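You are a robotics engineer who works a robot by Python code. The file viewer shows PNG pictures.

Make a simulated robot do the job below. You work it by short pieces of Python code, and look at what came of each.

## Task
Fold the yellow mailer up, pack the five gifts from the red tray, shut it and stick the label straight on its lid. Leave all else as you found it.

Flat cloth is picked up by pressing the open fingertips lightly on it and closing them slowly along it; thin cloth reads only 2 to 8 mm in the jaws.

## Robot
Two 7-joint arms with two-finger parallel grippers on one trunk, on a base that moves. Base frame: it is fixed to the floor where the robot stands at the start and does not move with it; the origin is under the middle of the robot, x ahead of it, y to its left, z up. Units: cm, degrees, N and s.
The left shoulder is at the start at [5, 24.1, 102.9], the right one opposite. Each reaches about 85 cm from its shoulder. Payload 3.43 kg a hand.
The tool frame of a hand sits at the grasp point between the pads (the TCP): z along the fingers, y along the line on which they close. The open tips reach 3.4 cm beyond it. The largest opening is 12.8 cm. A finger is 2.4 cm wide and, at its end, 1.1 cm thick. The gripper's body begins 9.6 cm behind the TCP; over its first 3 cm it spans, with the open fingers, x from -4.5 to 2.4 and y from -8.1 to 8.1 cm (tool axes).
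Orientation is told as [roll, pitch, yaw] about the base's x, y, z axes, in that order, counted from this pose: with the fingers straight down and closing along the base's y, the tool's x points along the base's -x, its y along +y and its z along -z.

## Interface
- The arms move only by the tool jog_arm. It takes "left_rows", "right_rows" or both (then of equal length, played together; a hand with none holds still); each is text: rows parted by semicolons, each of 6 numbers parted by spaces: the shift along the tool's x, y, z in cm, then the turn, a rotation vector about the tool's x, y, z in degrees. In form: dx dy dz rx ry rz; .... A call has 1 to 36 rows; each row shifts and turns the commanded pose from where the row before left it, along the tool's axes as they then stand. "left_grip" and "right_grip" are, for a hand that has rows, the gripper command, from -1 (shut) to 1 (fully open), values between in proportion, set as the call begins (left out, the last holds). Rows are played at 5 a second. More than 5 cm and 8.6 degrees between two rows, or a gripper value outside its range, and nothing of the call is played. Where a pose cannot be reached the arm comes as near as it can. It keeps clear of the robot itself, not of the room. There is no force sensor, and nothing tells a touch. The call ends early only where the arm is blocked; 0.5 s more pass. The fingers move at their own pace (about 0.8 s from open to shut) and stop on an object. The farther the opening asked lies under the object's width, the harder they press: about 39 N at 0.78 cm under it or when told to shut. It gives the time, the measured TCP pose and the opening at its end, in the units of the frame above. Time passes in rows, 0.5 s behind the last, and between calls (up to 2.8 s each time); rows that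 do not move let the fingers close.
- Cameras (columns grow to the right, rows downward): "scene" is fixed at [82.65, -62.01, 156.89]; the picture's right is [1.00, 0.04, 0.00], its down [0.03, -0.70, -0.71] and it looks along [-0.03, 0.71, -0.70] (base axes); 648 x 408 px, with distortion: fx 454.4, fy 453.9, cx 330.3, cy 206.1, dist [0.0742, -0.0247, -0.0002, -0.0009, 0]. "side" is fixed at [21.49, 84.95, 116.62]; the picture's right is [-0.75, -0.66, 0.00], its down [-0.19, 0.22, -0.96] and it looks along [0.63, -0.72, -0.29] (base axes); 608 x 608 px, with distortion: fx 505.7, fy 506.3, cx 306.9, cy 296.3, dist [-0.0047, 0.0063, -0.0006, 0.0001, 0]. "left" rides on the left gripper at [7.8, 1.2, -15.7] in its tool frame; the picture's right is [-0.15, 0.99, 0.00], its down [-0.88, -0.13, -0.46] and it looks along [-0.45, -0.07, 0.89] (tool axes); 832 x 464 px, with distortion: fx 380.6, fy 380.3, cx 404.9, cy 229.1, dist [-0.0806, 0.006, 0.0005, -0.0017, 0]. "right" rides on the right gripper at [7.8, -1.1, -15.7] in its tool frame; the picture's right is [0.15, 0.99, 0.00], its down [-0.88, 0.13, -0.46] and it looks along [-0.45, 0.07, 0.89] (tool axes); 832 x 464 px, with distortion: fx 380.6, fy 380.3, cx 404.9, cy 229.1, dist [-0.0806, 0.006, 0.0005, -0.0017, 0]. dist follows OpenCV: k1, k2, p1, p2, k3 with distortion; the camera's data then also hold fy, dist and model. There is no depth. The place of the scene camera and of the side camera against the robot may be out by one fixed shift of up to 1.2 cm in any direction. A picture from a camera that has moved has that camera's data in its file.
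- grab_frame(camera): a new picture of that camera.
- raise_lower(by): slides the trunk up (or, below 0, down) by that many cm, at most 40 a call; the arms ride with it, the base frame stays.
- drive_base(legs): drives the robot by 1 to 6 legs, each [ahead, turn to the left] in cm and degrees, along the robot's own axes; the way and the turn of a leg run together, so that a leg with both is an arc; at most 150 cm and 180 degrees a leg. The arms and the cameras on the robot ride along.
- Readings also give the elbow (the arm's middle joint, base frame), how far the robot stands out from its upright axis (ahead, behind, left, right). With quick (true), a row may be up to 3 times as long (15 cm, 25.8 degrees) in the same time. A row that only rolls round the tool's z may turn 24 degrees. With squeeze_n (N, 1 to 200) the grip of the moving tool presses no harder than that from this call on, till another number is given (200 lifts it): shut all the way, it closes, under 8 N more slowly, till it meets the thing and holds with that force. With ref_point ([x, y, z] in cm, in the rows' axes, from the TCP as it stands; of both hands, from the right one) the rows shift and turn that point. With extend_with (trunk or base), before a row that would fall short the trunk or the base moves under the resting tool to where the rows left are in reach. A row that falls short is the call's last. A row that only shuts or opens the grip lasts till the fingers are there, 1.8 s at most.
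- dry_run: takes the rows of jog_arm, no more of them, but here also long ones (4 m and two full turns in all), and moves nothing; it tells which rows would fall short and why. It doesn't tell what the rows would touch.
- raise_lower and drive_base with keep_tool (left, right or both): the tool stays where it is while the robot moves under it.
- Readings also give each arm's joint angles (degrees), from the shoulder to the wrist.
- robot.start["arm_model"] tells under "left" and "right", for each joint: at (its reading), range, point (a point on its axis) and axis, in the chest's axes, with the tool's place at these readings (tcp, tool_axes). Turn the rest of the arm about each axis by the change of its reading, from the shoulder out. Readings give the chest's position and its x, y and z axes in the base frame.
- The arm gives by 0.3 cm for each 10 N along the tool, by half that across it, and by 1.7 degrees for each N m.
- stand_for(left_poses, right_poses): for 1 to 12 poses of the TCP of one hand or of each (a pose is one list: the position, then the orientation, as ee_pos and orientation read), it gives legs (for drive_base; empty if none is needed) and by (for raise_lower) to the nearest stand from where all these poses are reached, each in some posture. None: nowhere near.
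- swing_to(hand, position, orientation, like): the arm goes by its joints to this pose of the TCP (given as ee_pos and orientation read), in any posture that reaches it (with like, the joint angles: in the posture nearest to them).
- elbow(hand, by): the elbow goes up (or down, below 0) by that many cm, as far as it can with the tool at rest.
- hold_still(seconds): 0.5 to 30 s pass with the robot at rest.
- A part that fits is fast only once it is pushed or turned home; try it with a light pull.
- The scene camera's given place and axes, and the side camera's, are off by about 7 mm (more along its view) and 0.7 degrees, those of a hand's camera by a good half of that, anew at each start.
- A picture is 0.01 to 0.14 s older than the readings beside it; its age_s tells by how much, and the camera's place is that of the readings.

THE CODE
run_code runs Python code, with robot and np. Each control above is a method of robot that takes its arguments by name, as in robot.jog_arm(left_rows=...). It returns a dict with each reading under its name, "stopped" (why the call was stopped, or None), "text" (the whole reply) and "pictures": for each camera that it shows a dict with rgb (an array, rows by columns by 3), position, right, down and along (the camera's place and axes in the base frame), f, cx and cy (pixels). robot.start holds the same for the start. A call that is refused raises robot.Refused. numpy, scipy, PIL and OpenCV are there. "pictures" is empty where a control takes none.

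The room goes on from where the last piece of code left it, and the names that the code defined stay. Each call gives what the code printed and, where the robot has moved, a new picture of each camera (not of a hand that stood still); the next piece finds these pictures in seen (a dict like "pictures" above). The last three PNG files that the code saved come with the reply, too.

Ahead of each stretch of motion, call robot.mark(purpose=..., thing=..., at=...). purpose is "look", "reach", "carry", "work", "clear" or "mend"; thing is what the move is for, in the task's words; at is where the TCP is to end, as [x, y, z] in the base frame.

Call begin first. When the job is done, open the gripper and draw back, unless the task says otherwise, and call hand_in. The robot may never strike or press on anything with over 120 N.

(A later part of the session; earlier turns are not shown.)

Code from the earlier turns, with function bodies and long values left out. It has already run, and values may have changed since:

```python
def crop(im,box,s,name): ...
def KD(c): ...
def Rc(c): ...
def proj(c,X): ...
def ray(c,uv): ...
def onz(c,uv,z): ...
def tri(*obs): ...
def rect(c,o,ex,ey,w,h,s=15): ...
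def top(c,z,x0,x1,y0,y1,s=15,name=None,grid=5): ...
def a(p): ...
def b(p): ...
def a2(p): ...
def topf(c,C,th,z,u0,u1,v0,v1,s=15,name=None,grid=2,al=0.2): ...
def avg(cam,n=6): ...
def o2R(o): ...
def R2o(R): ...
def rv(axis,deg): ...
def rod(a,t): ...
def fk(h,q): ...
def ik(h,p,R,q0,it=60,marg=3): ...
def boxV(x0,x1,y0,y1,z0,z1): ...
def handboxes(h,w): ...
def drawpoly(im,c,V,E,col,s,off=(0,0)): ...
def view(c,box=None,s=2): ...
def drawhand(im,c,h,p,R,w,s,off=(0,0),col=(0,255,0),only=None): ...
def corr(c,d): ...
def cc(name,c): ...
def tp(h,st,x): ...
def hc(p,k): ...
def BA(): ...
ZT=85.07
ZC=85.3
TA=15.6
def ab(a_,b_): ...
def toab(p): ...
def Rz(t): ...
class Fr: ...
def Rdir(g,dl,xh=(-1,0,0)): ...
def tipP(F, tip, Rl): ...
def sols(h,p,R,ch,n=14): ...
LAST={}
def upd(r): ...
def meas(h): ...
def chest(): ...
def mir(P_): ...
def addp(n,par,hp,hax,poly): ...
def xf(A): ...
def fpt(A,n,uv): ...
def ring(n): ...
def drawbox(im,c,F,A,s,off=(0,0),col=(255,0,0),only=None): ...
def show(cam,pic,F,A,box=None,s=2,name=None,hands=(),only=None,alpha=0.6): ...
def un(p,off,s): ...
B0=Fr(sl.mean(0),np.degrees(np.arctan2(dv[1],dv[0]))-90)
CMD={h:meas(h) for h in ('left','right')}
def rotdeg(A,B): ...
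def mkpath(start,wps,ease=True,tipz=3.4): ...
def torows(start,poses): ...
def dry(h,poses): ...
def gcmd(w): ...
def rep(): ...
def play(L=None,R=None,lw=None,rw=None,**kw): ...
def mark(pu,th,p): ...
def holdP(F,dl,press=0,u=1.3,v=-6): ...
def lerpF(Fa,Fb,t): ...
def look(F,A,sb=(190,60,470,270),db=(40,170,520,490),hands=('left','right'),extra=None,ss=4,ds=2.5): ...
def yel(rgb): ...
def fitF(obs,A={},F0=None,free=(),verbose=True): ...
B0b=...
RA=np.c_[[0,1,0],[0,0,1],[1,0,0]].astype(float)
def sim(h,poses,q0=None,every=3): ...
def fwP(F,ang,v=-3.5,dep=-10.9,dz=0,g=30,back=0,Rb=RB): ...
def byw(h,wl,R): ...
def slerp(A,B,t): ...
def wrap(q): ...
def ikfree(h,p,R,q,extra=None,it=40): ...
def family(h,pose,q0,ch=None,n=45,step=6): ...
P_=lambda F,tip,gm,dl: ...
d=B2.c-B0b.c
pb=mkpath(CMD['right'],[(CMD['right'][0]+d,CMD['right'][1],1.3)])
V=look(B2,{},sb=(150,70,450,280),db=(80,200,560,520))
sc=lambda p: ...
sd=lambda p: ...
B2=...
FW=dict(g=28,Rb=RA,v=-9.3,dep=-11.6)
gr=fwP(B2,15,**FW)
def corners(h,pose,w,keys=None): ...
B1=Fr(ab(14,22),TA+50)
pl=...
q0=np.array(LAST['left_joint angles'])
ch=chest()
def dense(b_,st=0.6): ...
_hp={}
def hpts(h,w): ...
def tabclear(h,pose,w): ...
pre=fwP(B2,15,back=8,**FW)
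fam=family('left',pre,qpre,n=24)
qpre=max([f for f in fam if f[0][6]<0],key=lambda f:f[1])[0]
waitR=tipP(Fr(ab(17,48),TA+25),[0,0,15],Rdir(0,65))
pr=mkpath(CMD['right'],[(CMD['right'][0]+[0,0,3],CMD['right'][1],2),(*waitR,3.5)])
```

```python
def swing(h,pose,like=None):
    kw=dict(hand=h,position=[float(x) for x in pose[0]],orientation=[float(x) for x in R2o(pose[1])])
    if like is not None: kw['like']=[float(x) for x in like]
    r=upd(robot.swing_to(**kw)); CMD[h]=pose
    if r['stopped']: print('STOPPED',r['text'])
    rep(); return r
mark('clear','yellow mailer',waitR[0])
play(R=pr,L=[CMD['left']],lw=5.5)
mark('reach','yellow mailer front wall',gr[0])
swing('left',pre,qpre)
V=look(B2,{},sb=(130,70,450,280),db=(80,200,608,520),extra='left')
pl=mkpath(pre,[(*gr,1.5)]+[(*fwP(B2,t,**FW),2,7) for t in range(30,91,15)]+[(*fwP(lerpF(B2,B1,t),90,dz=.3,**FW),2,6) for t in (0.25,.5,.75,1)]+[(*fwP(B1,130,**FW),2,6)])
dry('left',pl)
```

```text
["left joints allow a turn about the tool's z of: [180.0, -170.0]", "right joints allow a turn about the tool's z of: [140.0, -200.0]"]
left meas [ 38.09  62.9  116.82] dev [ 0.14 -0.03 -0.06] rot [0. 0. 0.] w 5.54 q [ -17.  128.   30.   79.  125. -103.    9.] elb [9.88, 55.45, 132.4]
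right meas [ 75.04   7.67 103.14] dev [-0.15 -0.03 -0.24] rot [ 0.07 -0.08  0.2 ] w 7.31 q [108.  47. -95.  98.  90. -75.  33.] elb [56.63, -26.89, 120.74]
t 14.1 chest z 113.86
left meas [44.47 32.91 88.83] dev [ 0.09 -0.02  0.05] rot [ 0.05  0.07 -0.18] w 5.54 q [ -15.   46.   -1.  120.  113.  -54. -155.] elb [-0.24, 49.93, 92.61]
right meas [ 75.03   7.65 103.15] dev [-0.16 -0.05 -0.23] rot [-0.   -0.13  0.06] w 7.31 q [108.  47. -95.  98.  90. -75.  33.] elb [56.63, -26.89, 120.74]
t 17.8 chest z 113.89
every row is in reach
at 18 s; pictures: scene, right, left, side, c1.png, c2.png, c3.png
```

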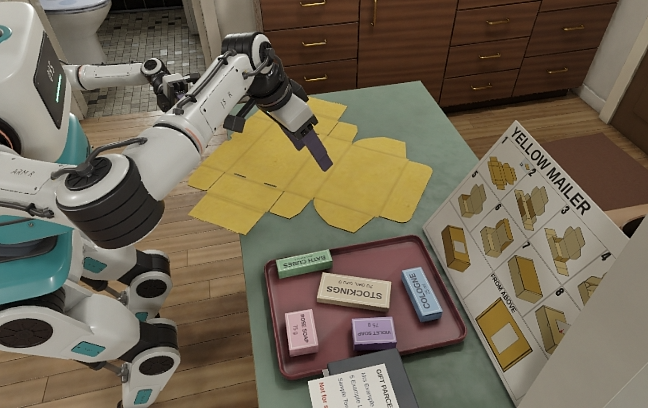

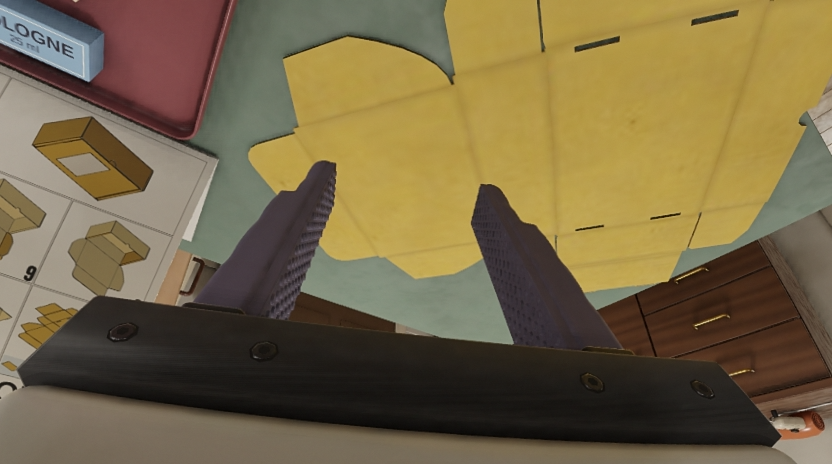

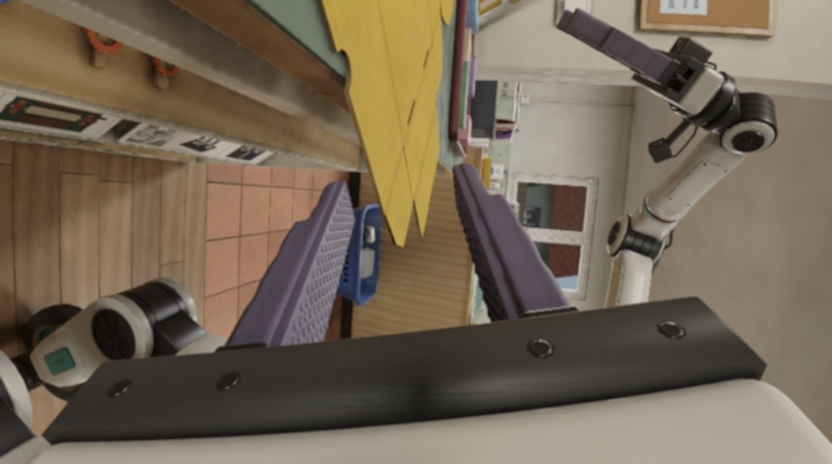

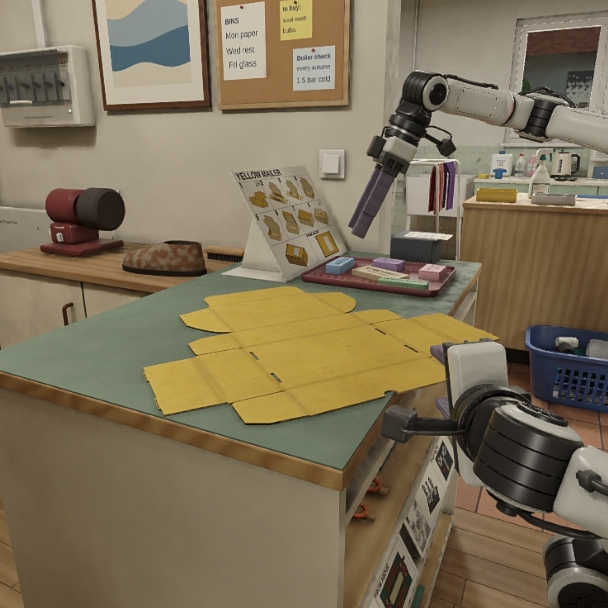

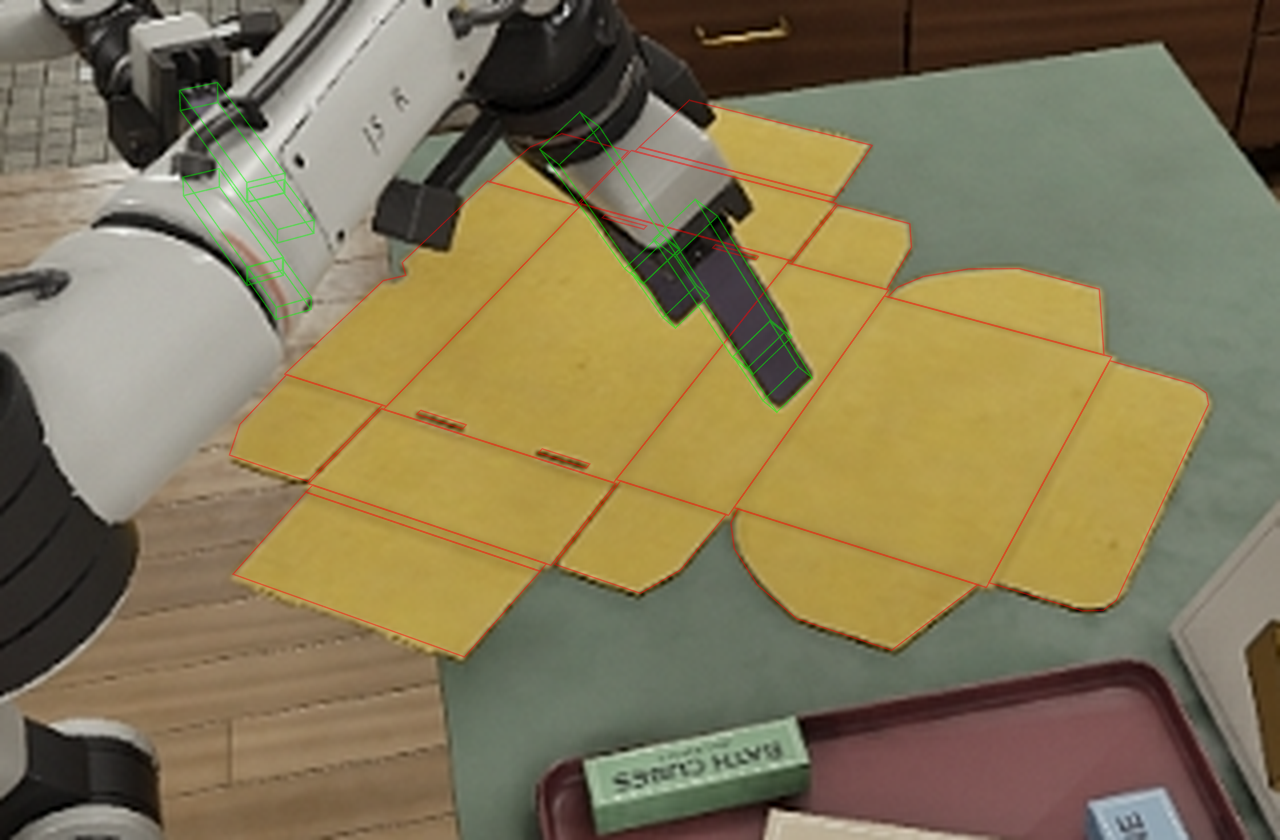

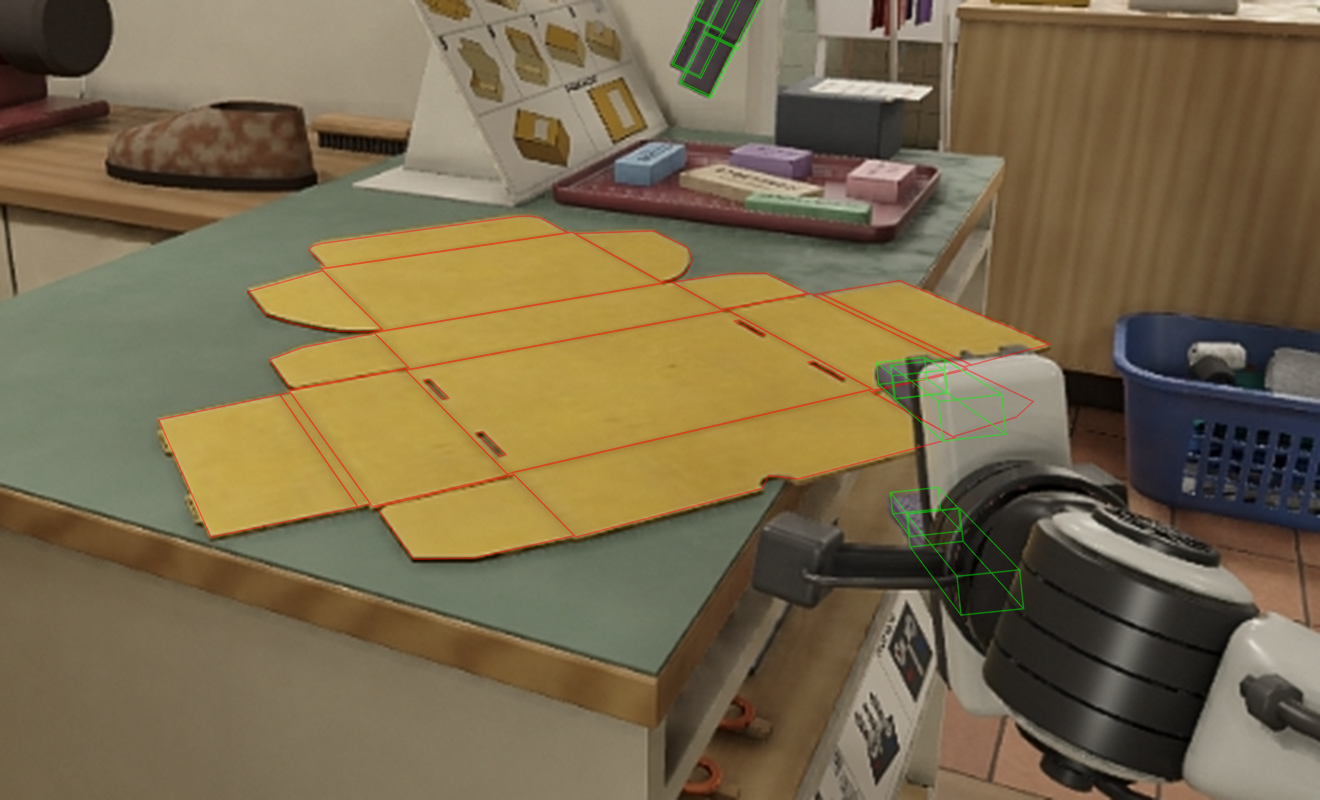

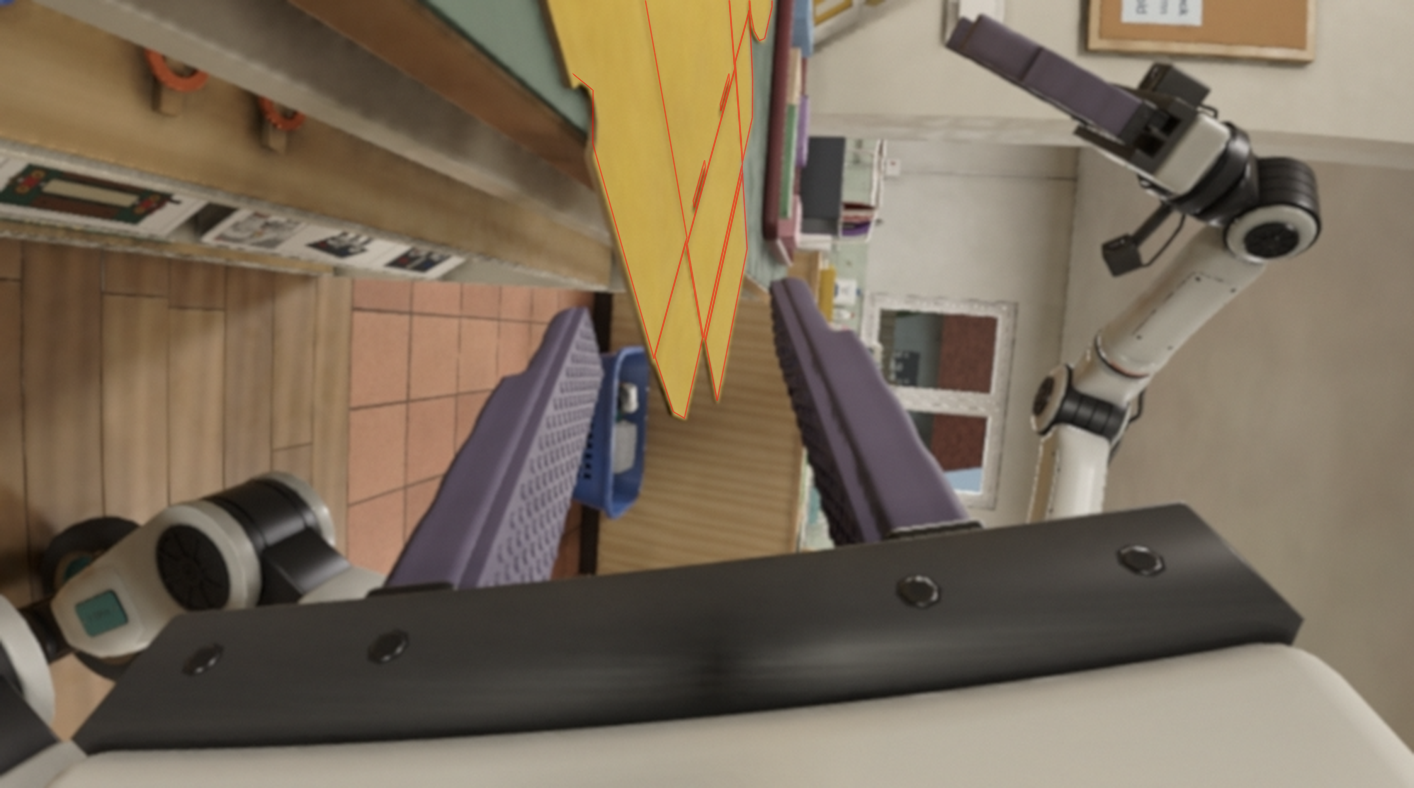

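```python
def sync(h,k=0.7):
    p,R=meas(h); CMD[h]=(CMD[h][0]+k*(p-CMD[h][0]),slerp(CMD[h][1],R,k*0.7))
sync('right',0.85)
play(L=mkpath(CMD['left'],[(*gr,1.6)]))
play(L=[CMD['left']],lw=0,squeeze_n=30)
mark('work','yellow mailer front wall',fwP(B2,90,**FW)[0])
play(L=mkpath(CMD['left'],[(*fwP(B2,t,dz=0.1,**FW),2,6.5) for t in range(30,91,10)]))
V=look(B2,{'front':90},sb=(130,70,450,280),db=(80,200,608,520),extra='left')
```

```text
["left joints allow a turn about the tool's z of: [20.0, -360.0]"]
left meas [49.41 26.66 86.99] dev [ 0.14 -0.21  0.04] rot [-0.01  0.15 -0.18] w 5.54 q [  -3.   39.  -17.  118.   98.  -48. -146.] elb [5.23, 48.18, 89.25]
right meas [ 75.02   7.66 103.14] dev [-0.03  0.   -0.04] rot [-0.   -0.05  0.02] w 7.31 q [108.  47. -95.  98.  90. -75.  33.] elb [56.63, -26.89, 120.74]
t 19.8 chest z 113.88
["left joints allow a turn about the tool's z of: [20.0, -360.0]"]
left meas [49.26 26.87 87.03] dev [-0.01  0.    0.08] rot [-0.28 -0.61 -0.19] w 0.27 q [  -4.   38.  -17.  118.   99.  -48. -148.] elb [5.42, 47.96, 89.23]
right meas [ 75.01   7.65 103.15] dev [-0.04 -0.01 -0.03] rot [-0.   -0.05  0.02] w 7.31 q [108.  47. -95.  98.  90. -75.  33.] elb [56.63, -26.89, 120.74]
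t 21.8 chest z 113.89
["left joints allow a turn about the tool's z of: [100.0, -240.0]"]
left meas [55.37 24.45 92.09] dev [ 0.13  0.02 -0.06] rot [-0.01 -0.28 -0.01] w 0.27 q [  67.   19.  -57.   84.   92. -103.  -72.] elb [34.56, 48.45, 103.36]
right meas [ 75.02   7.65 103.14] dev [-0.03 -0.01 -0.04] rot [-0.   -0.05  0.02] w 7.31 q [108.  47. -96.  99.  90. -75.  33.] elb [56.86, -26.71, 120.81]
t 25.1 chest z 114.05
at 25 s; pictures: scene, left, side, c1.png, c2.png, c3.png
```

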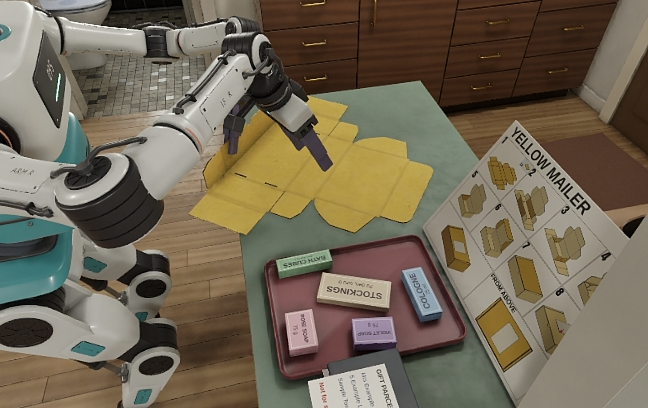

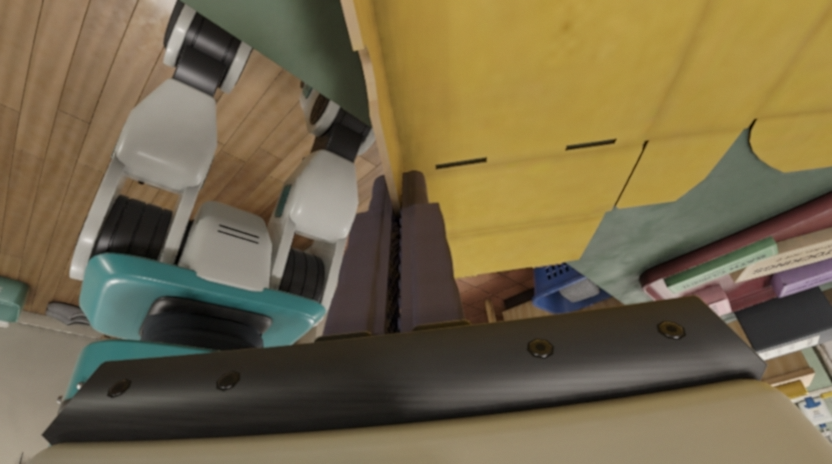

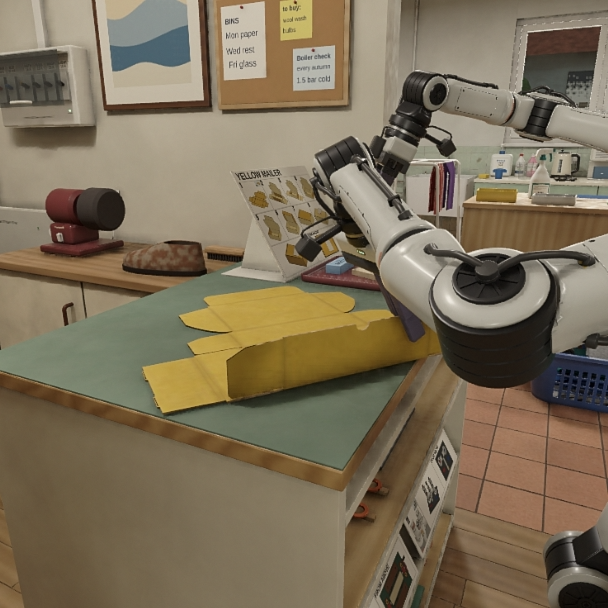

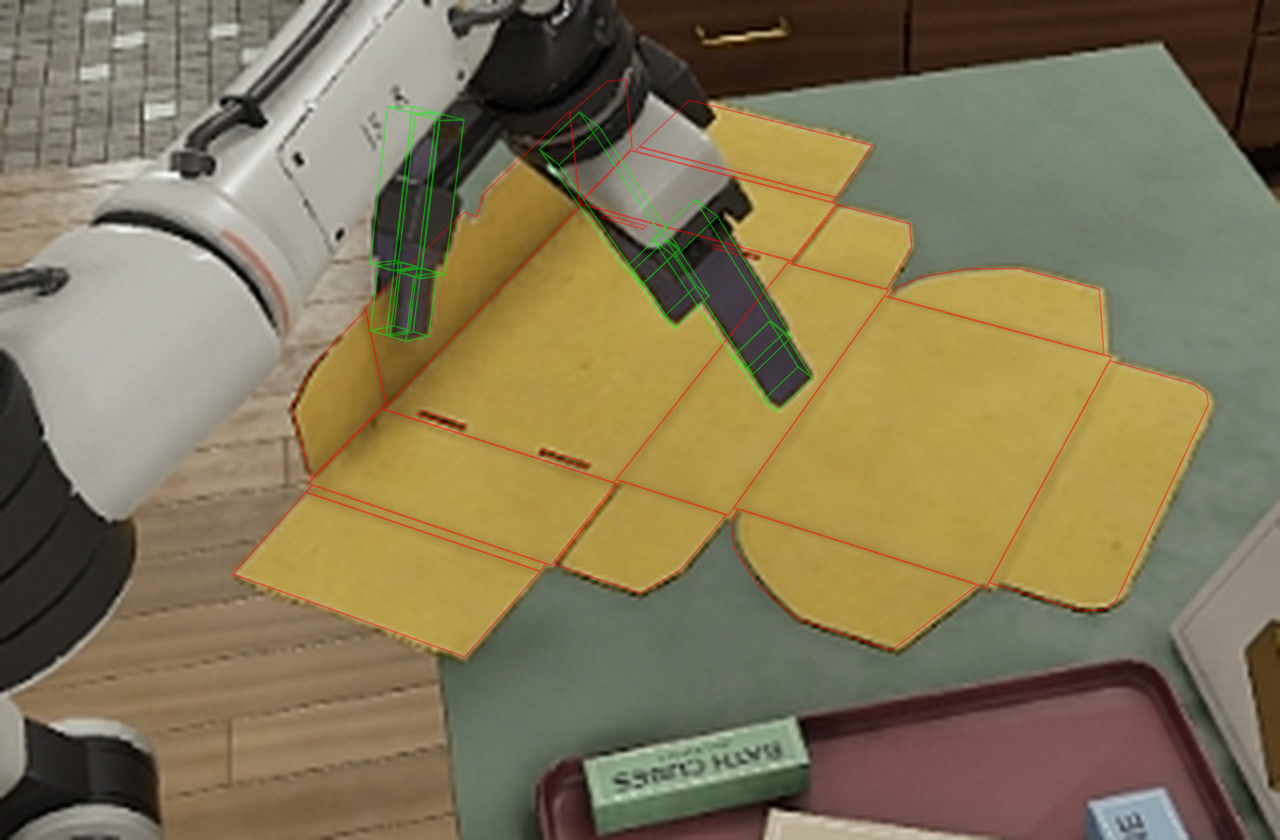

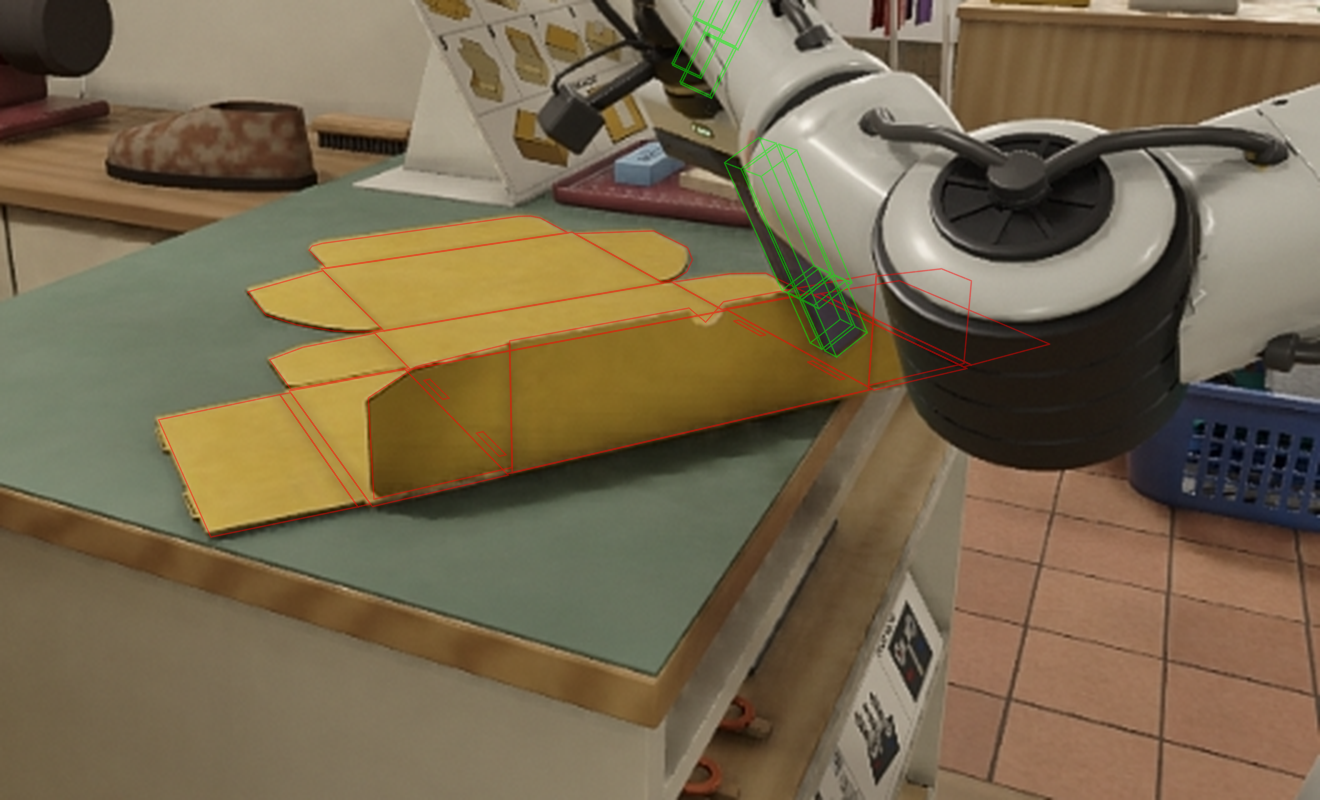

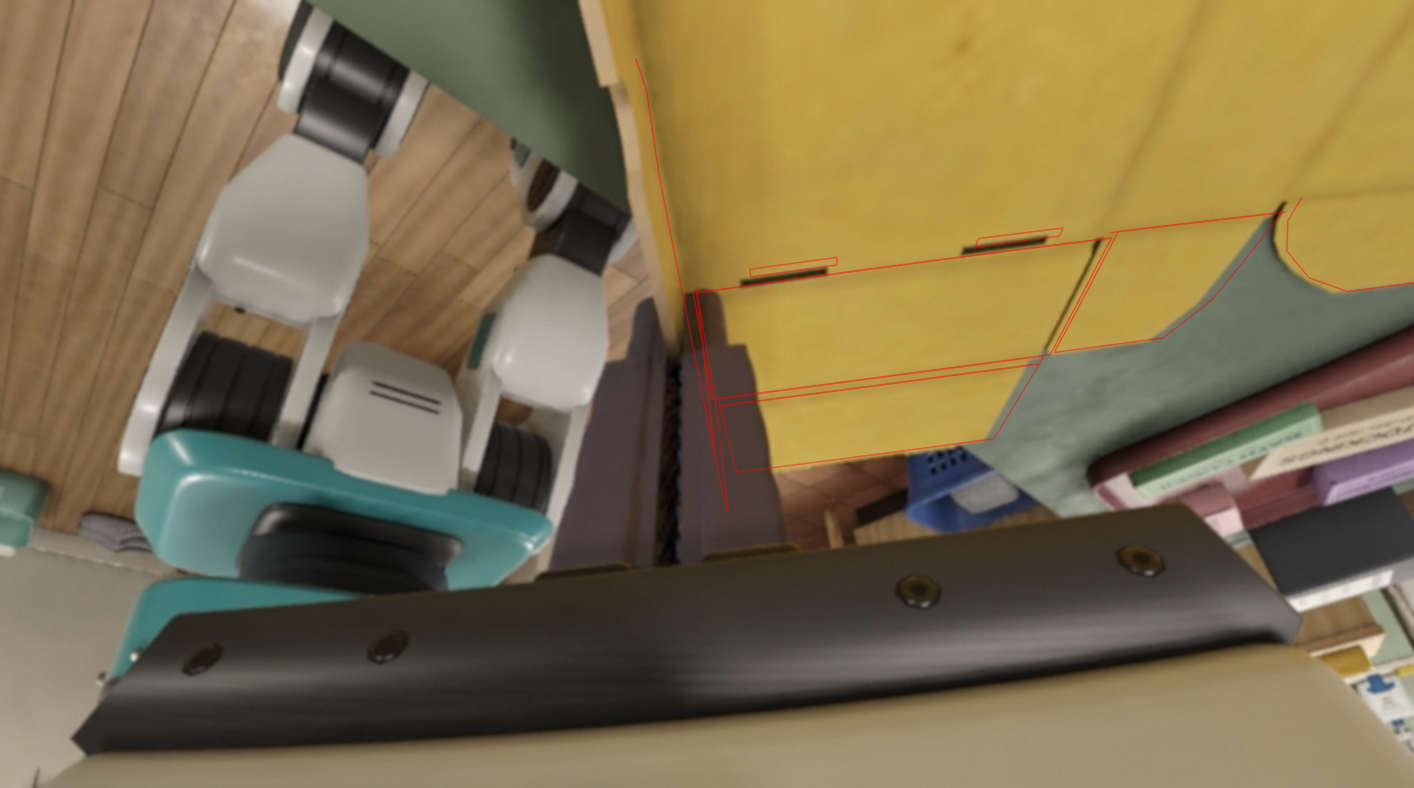

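```python
mark('carry','yellow mailer',fwP(B1,90,**FW)[0])
play(L=mkpath(CMD['left'],[(*fwP(lerpF(B2,B1,t),90,dz=.3 if t<1 else .1,**FW),1.8,4.5) for t in np.linspace(0.1,1,10)]))
V=look(B1,{'front':90},sb=(130,40,450,250),db=(0,200,528,520))
```

```text
["left joints allow a turn about the tool's z of: [190.0, -180.0]"]
left meas [70.16 22.48 92.22] dev [0.03 0.03 0.07] rot [ 0.2   0.02 -0.11] w 0.27 q [ 68.  10. -60.  82.  56. -84.  15.] elb [37.15, 44.12, 103.33]
right meas [ 75.03   7.64 103.15] dev [-0.02 -0.02 -0.03] rot [-0.   -0.05  0.02] w 7.31 q [108.  47. -96.  98.  90. -75.  33.] elb [56.9, -26.71, 120.42]
t 29.6 chest z 113.79
at 30 s; pictures: scene, left, side, c1.png, c2.png
```

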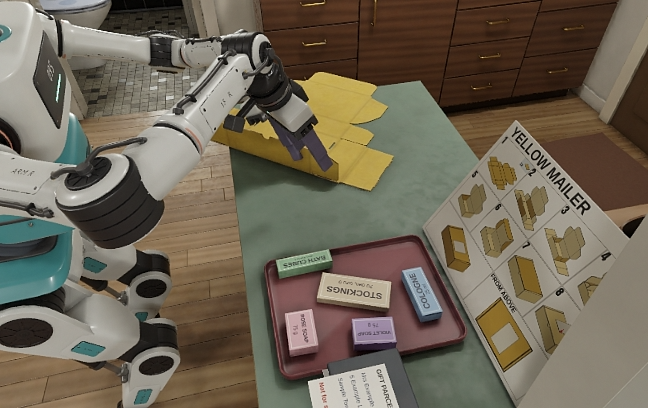

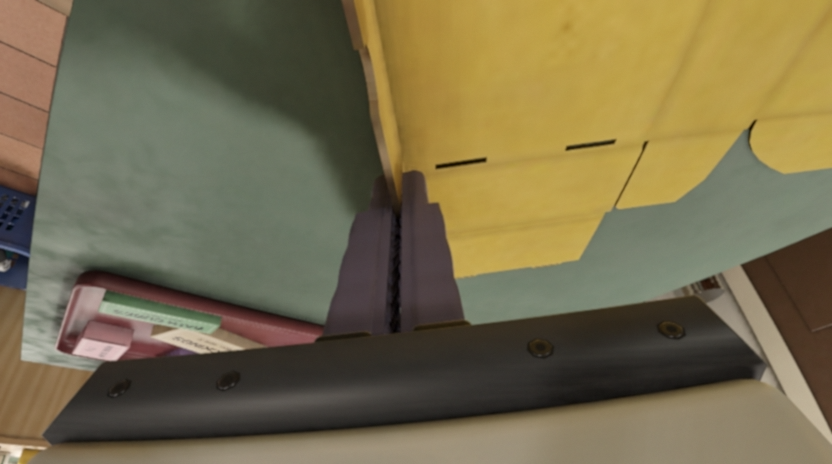

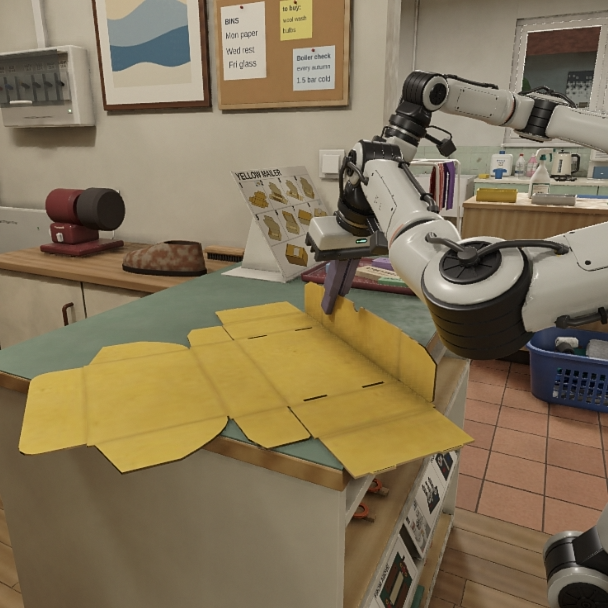

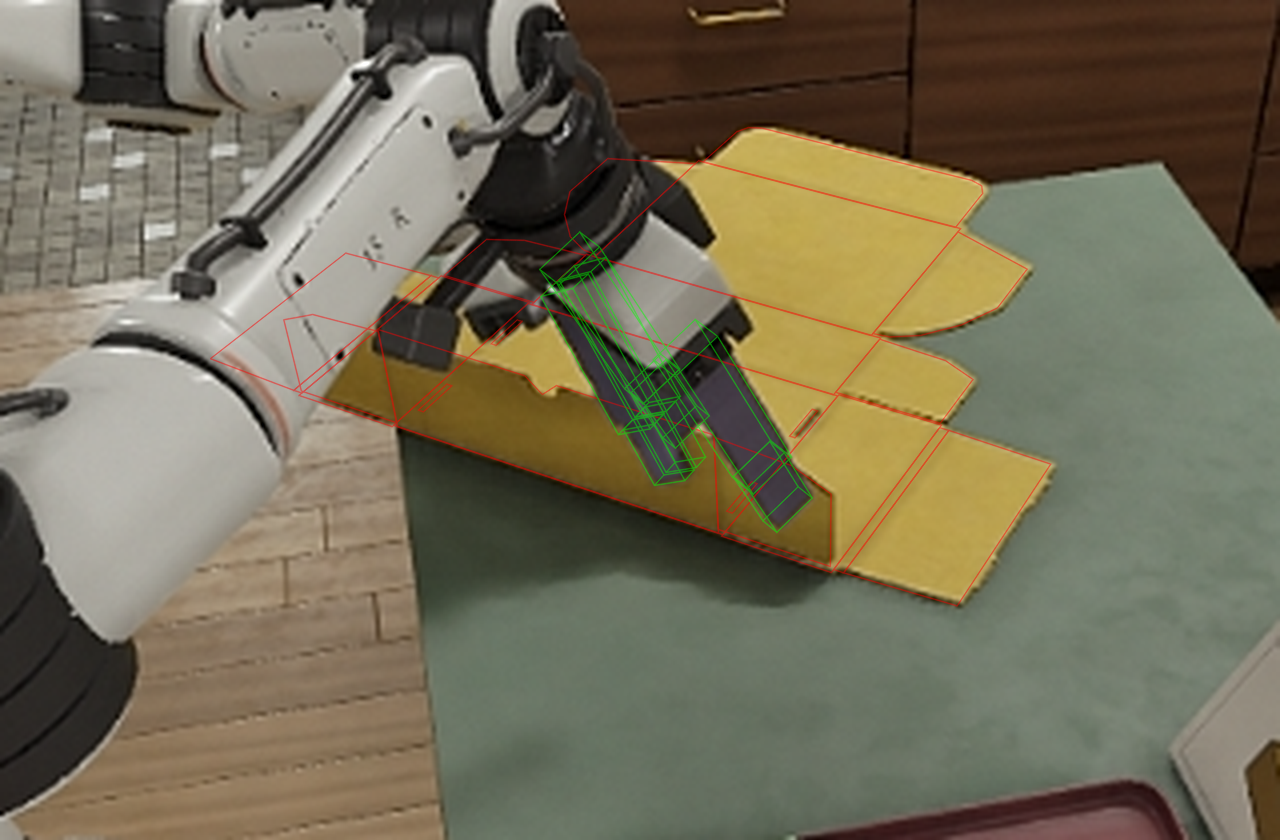

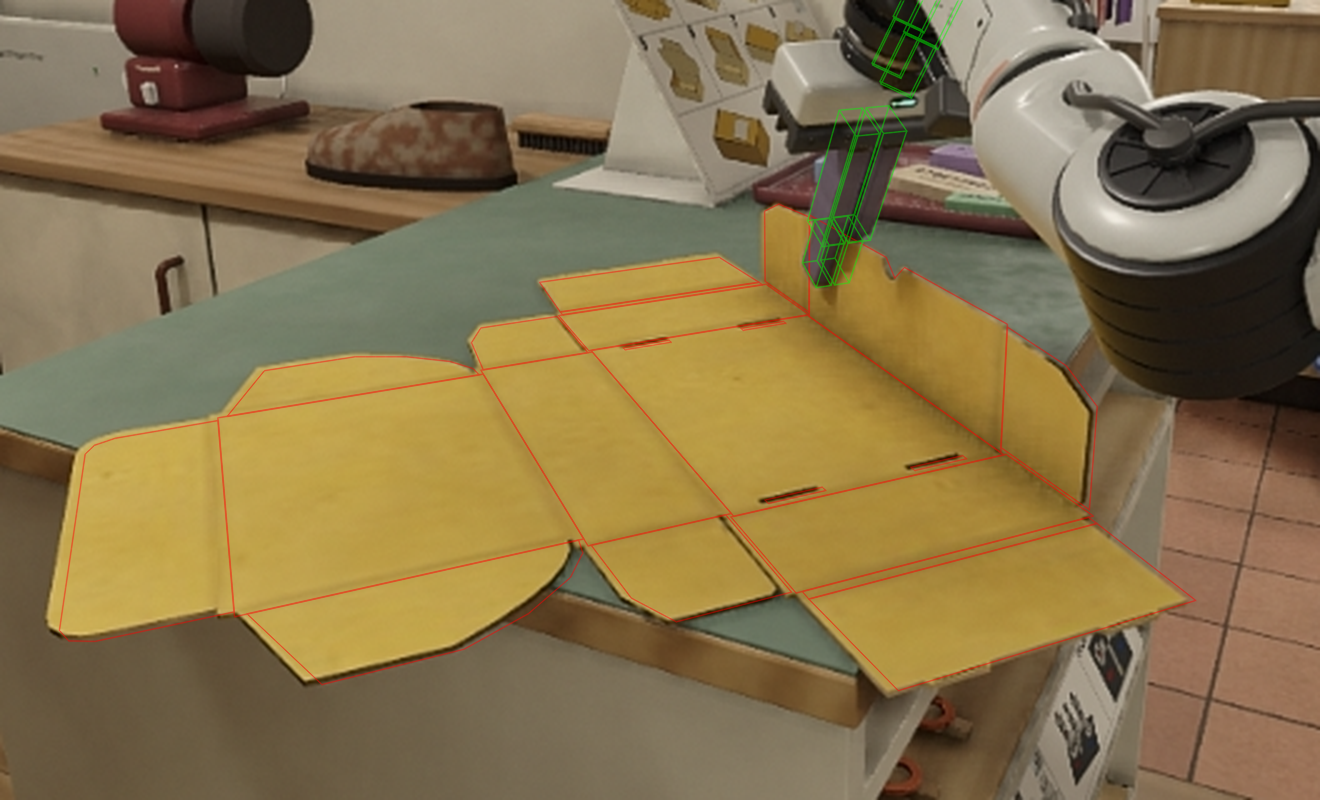

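```python
mark('work','yellow mailer front wall',fwP(B1,115,**FW)[0])
play(L=mkpath(CMD['left'],[(*fwP(B1,t,dz=0.1,**FW),2,5.5) for t in (100,108,115)]))
play(L=mkpath(CMD['left'],[(*fwP(B1,t,dz=0.1,**FW),2,4.5) for t in (108,100,90)]),lw=7)
V=look(B1,{'front':90},sb=(130,40,450,250),db=(0,200,528,520),extra='left')
```

```text
["left joints allow a turn about the tool's z of: [170.0, -180.0]"]
left meas [71.28 25.01 91.54] dev [-0.03 -0.05 -0.02] rot [ 0.3  -0.08 -0.22] w 0.27 q [ 65.  10. -48.  64.  75. -82.   1.] elb [36.57, 44.42, 102.18]
right meas [ 75.03   7.63 103.15] dev [-0.02 -0.03 -0.03] rot [-0.   -0.05  0.02] w 7.31 q [108.  47. -96.  98.  90. -75.  33.] elb [56.9, -26.71, 120.42]
t 31.7 chest z 113.79
["left joints allow a turn about the tool's z of: [190.0, -180.0]"]
left meas [69.93 22.63 92.05] dev [-0.2   0.18 -0.1 ] rot [-0.   0.   0.1] w 6.96 q [ 67.  10. -60.  83.  55. -84.  15.] elb [37.35, 44.28, 102.83]
right meas [ 75.03   7.66 103.14] dev [-0.02  0.   -0.04] rot [-0.   -0.05  0.02] w 7.31 q [108.  47. -96.  98.  90. -75.  33.] elb [56.9, -26.71, 120.42]
t 33.7 chest z 113.79
at 34 s; pictures: scene, left, side, c1.png, c2.png, c3.png
```

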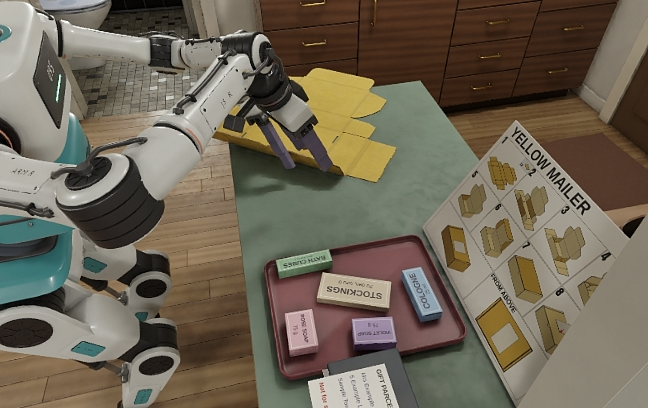

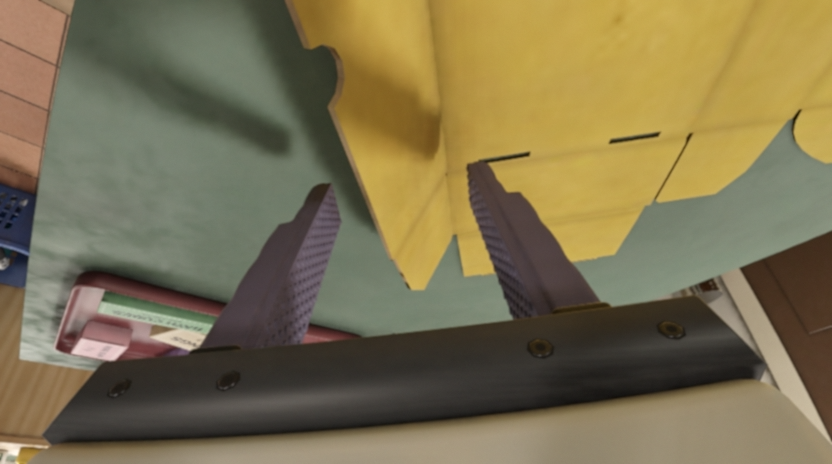

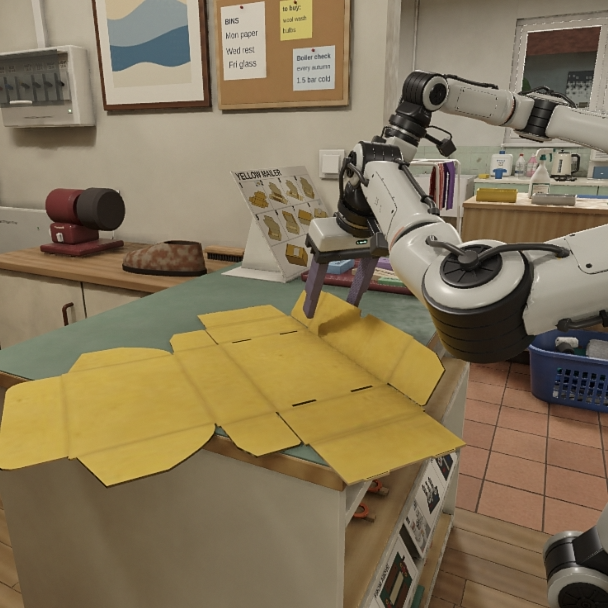

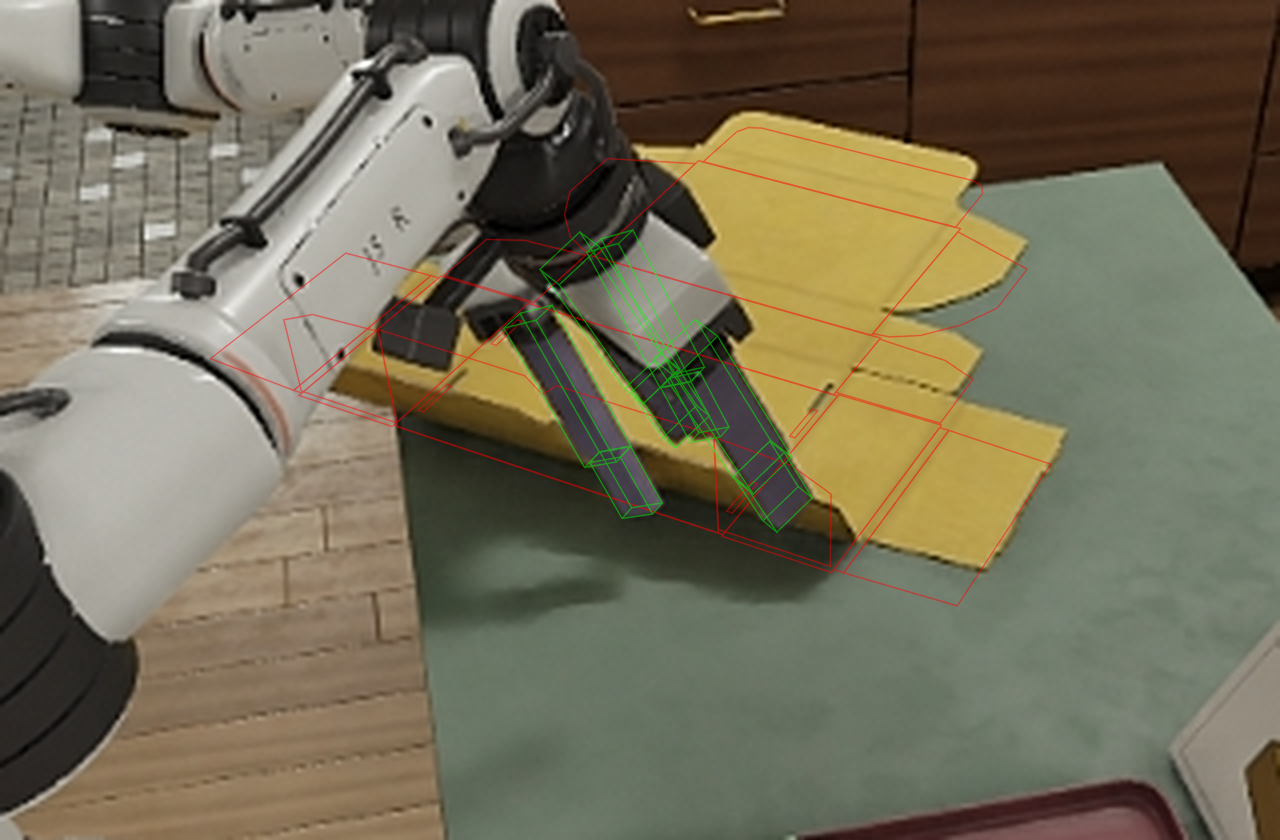

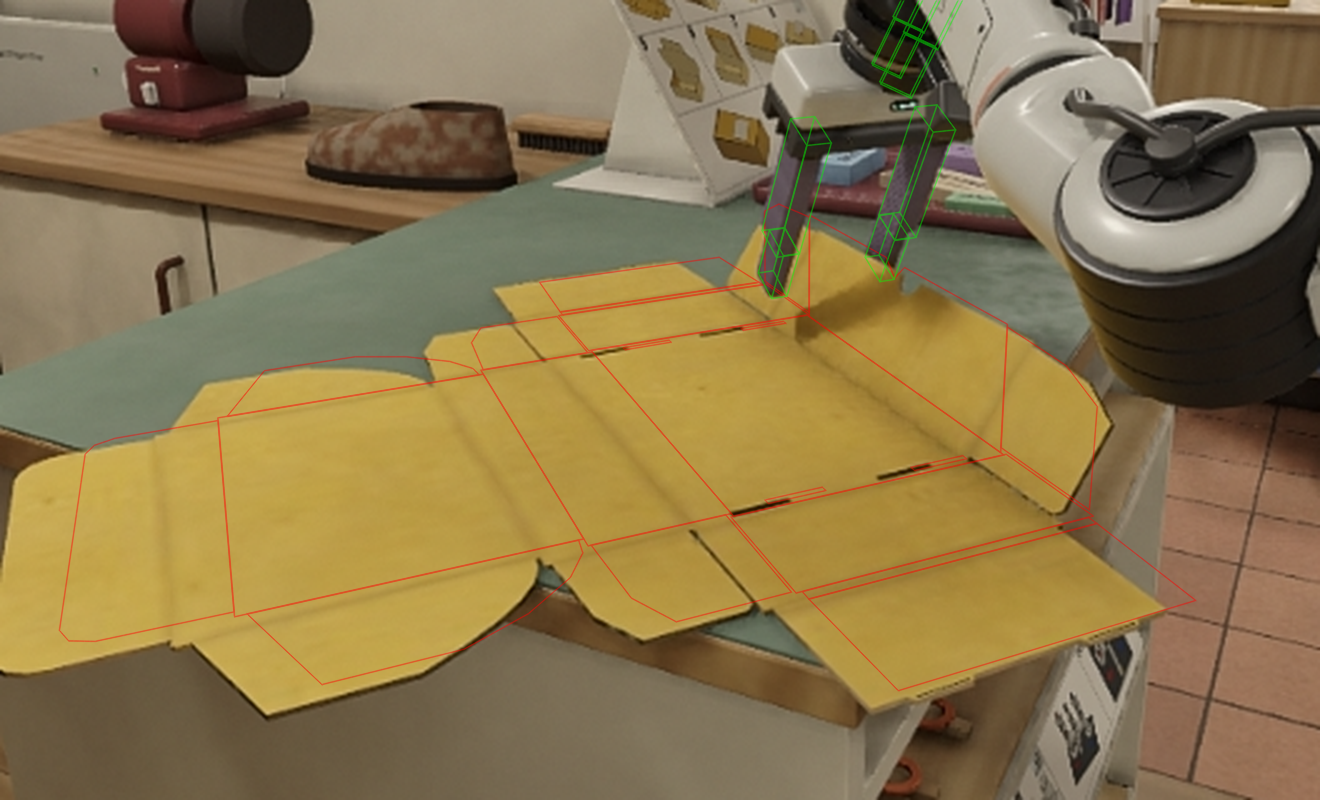

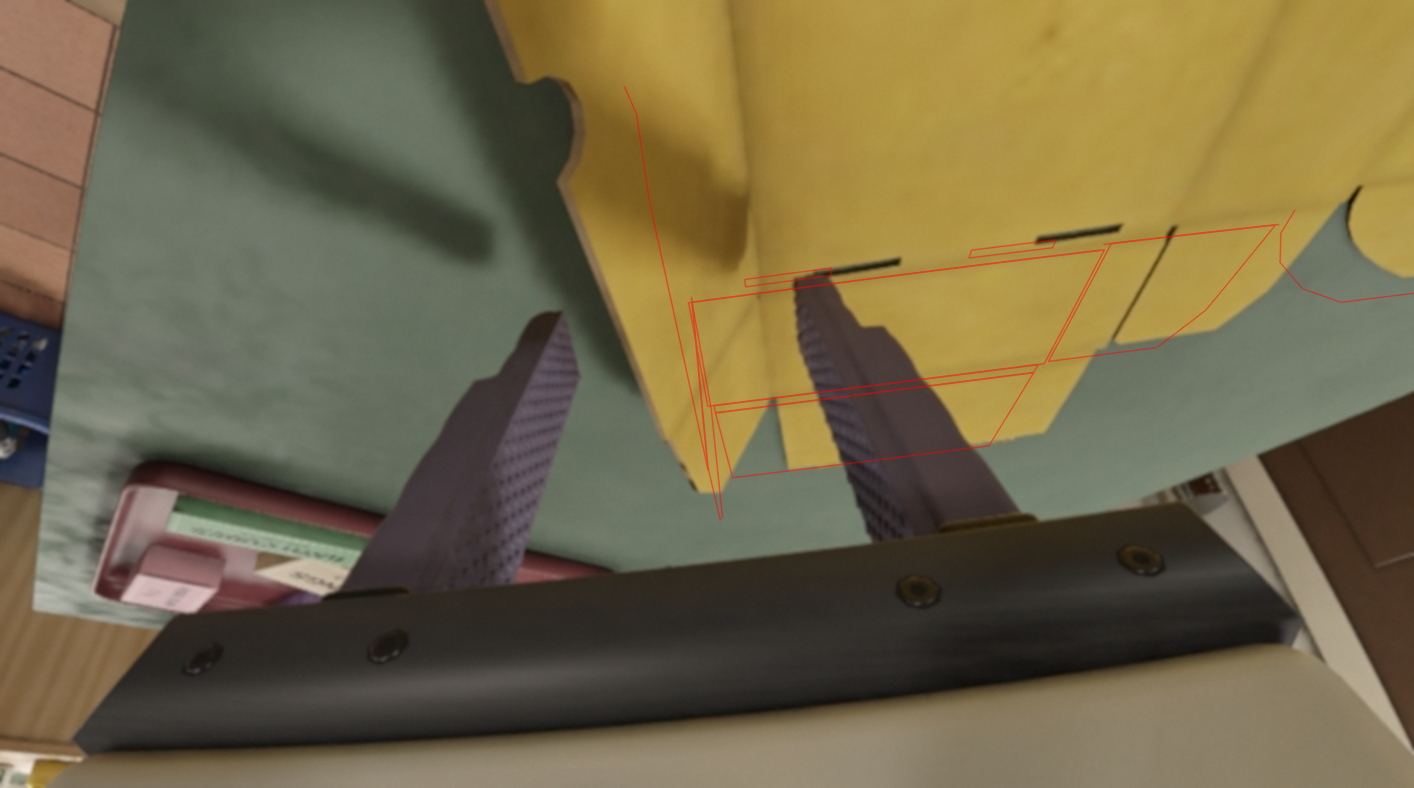

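```python
sc=lambda p:un(p,(130,40),4); sd=lambda p:un(p,(0,200),2.5); sh=lambda p:un(p,(0,0),1.7)
obs=[('side',V['side'],'floor',(-4.2,11.4),sd((903,471))),('side',V['side'],'floor',(4.2,11.4),sd((761,507))),('side',V['side'],'floor',(-4.2,-11.4),sd((721,332))),('side',V['side'],'floor',(4.2,-11.4),sd((604,352))),
('scene',V['scene'],'floor',(7.35,-27.1),sc((1065,429))),('scene',V['scene'],'floor',(-7.35,-27.1),sc((982,569))),('scene',V['scene'],'floor',(4.2,-11.4),sc((821,397))),('left',V['left'],'floor',(4.2,-11.4),sh((1079,234))),
('side',V['side'],'front',(-13.6,19.2),sd((1110,425))),('side',V['side'],'front',(-8.15,19.2),sd((1058,513))),('left',V['left'],'front',(-15.2,-1.1),sh((567,180))),('left',V['left'],'front',(-15.2,1.1),sh((530,80))),('side',V['side'],'front',(-15.2,1.1),sd((918,287)))]
B3,A=fitF(obs,{'front':60},B1,('front',))
r=robot.grab_frame(camera='side'); print(np.abs(r['pictures']['side']['rgb'].astype(float)-V['side']['rgb']).mean())
```

```text
Fr(c=[67.37 35.21 85.3 ], th=67.56; ab=[15.56 20.01], rel=52.0) {'front': 55.1} res [ 0.1 -0.3 -1.  -0.4  0.8 -0.3  0.4  0.2  0.   0.8  0.1  0.4 -0.   0.3  6.3  1.   1.9 -2.7 -0.2  1.1  0.6  0.9 -0.4 -0.7  2.8 -1.8]
0.7998948594759926
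at 34 s; pictures: none, as the robot has not moved
```

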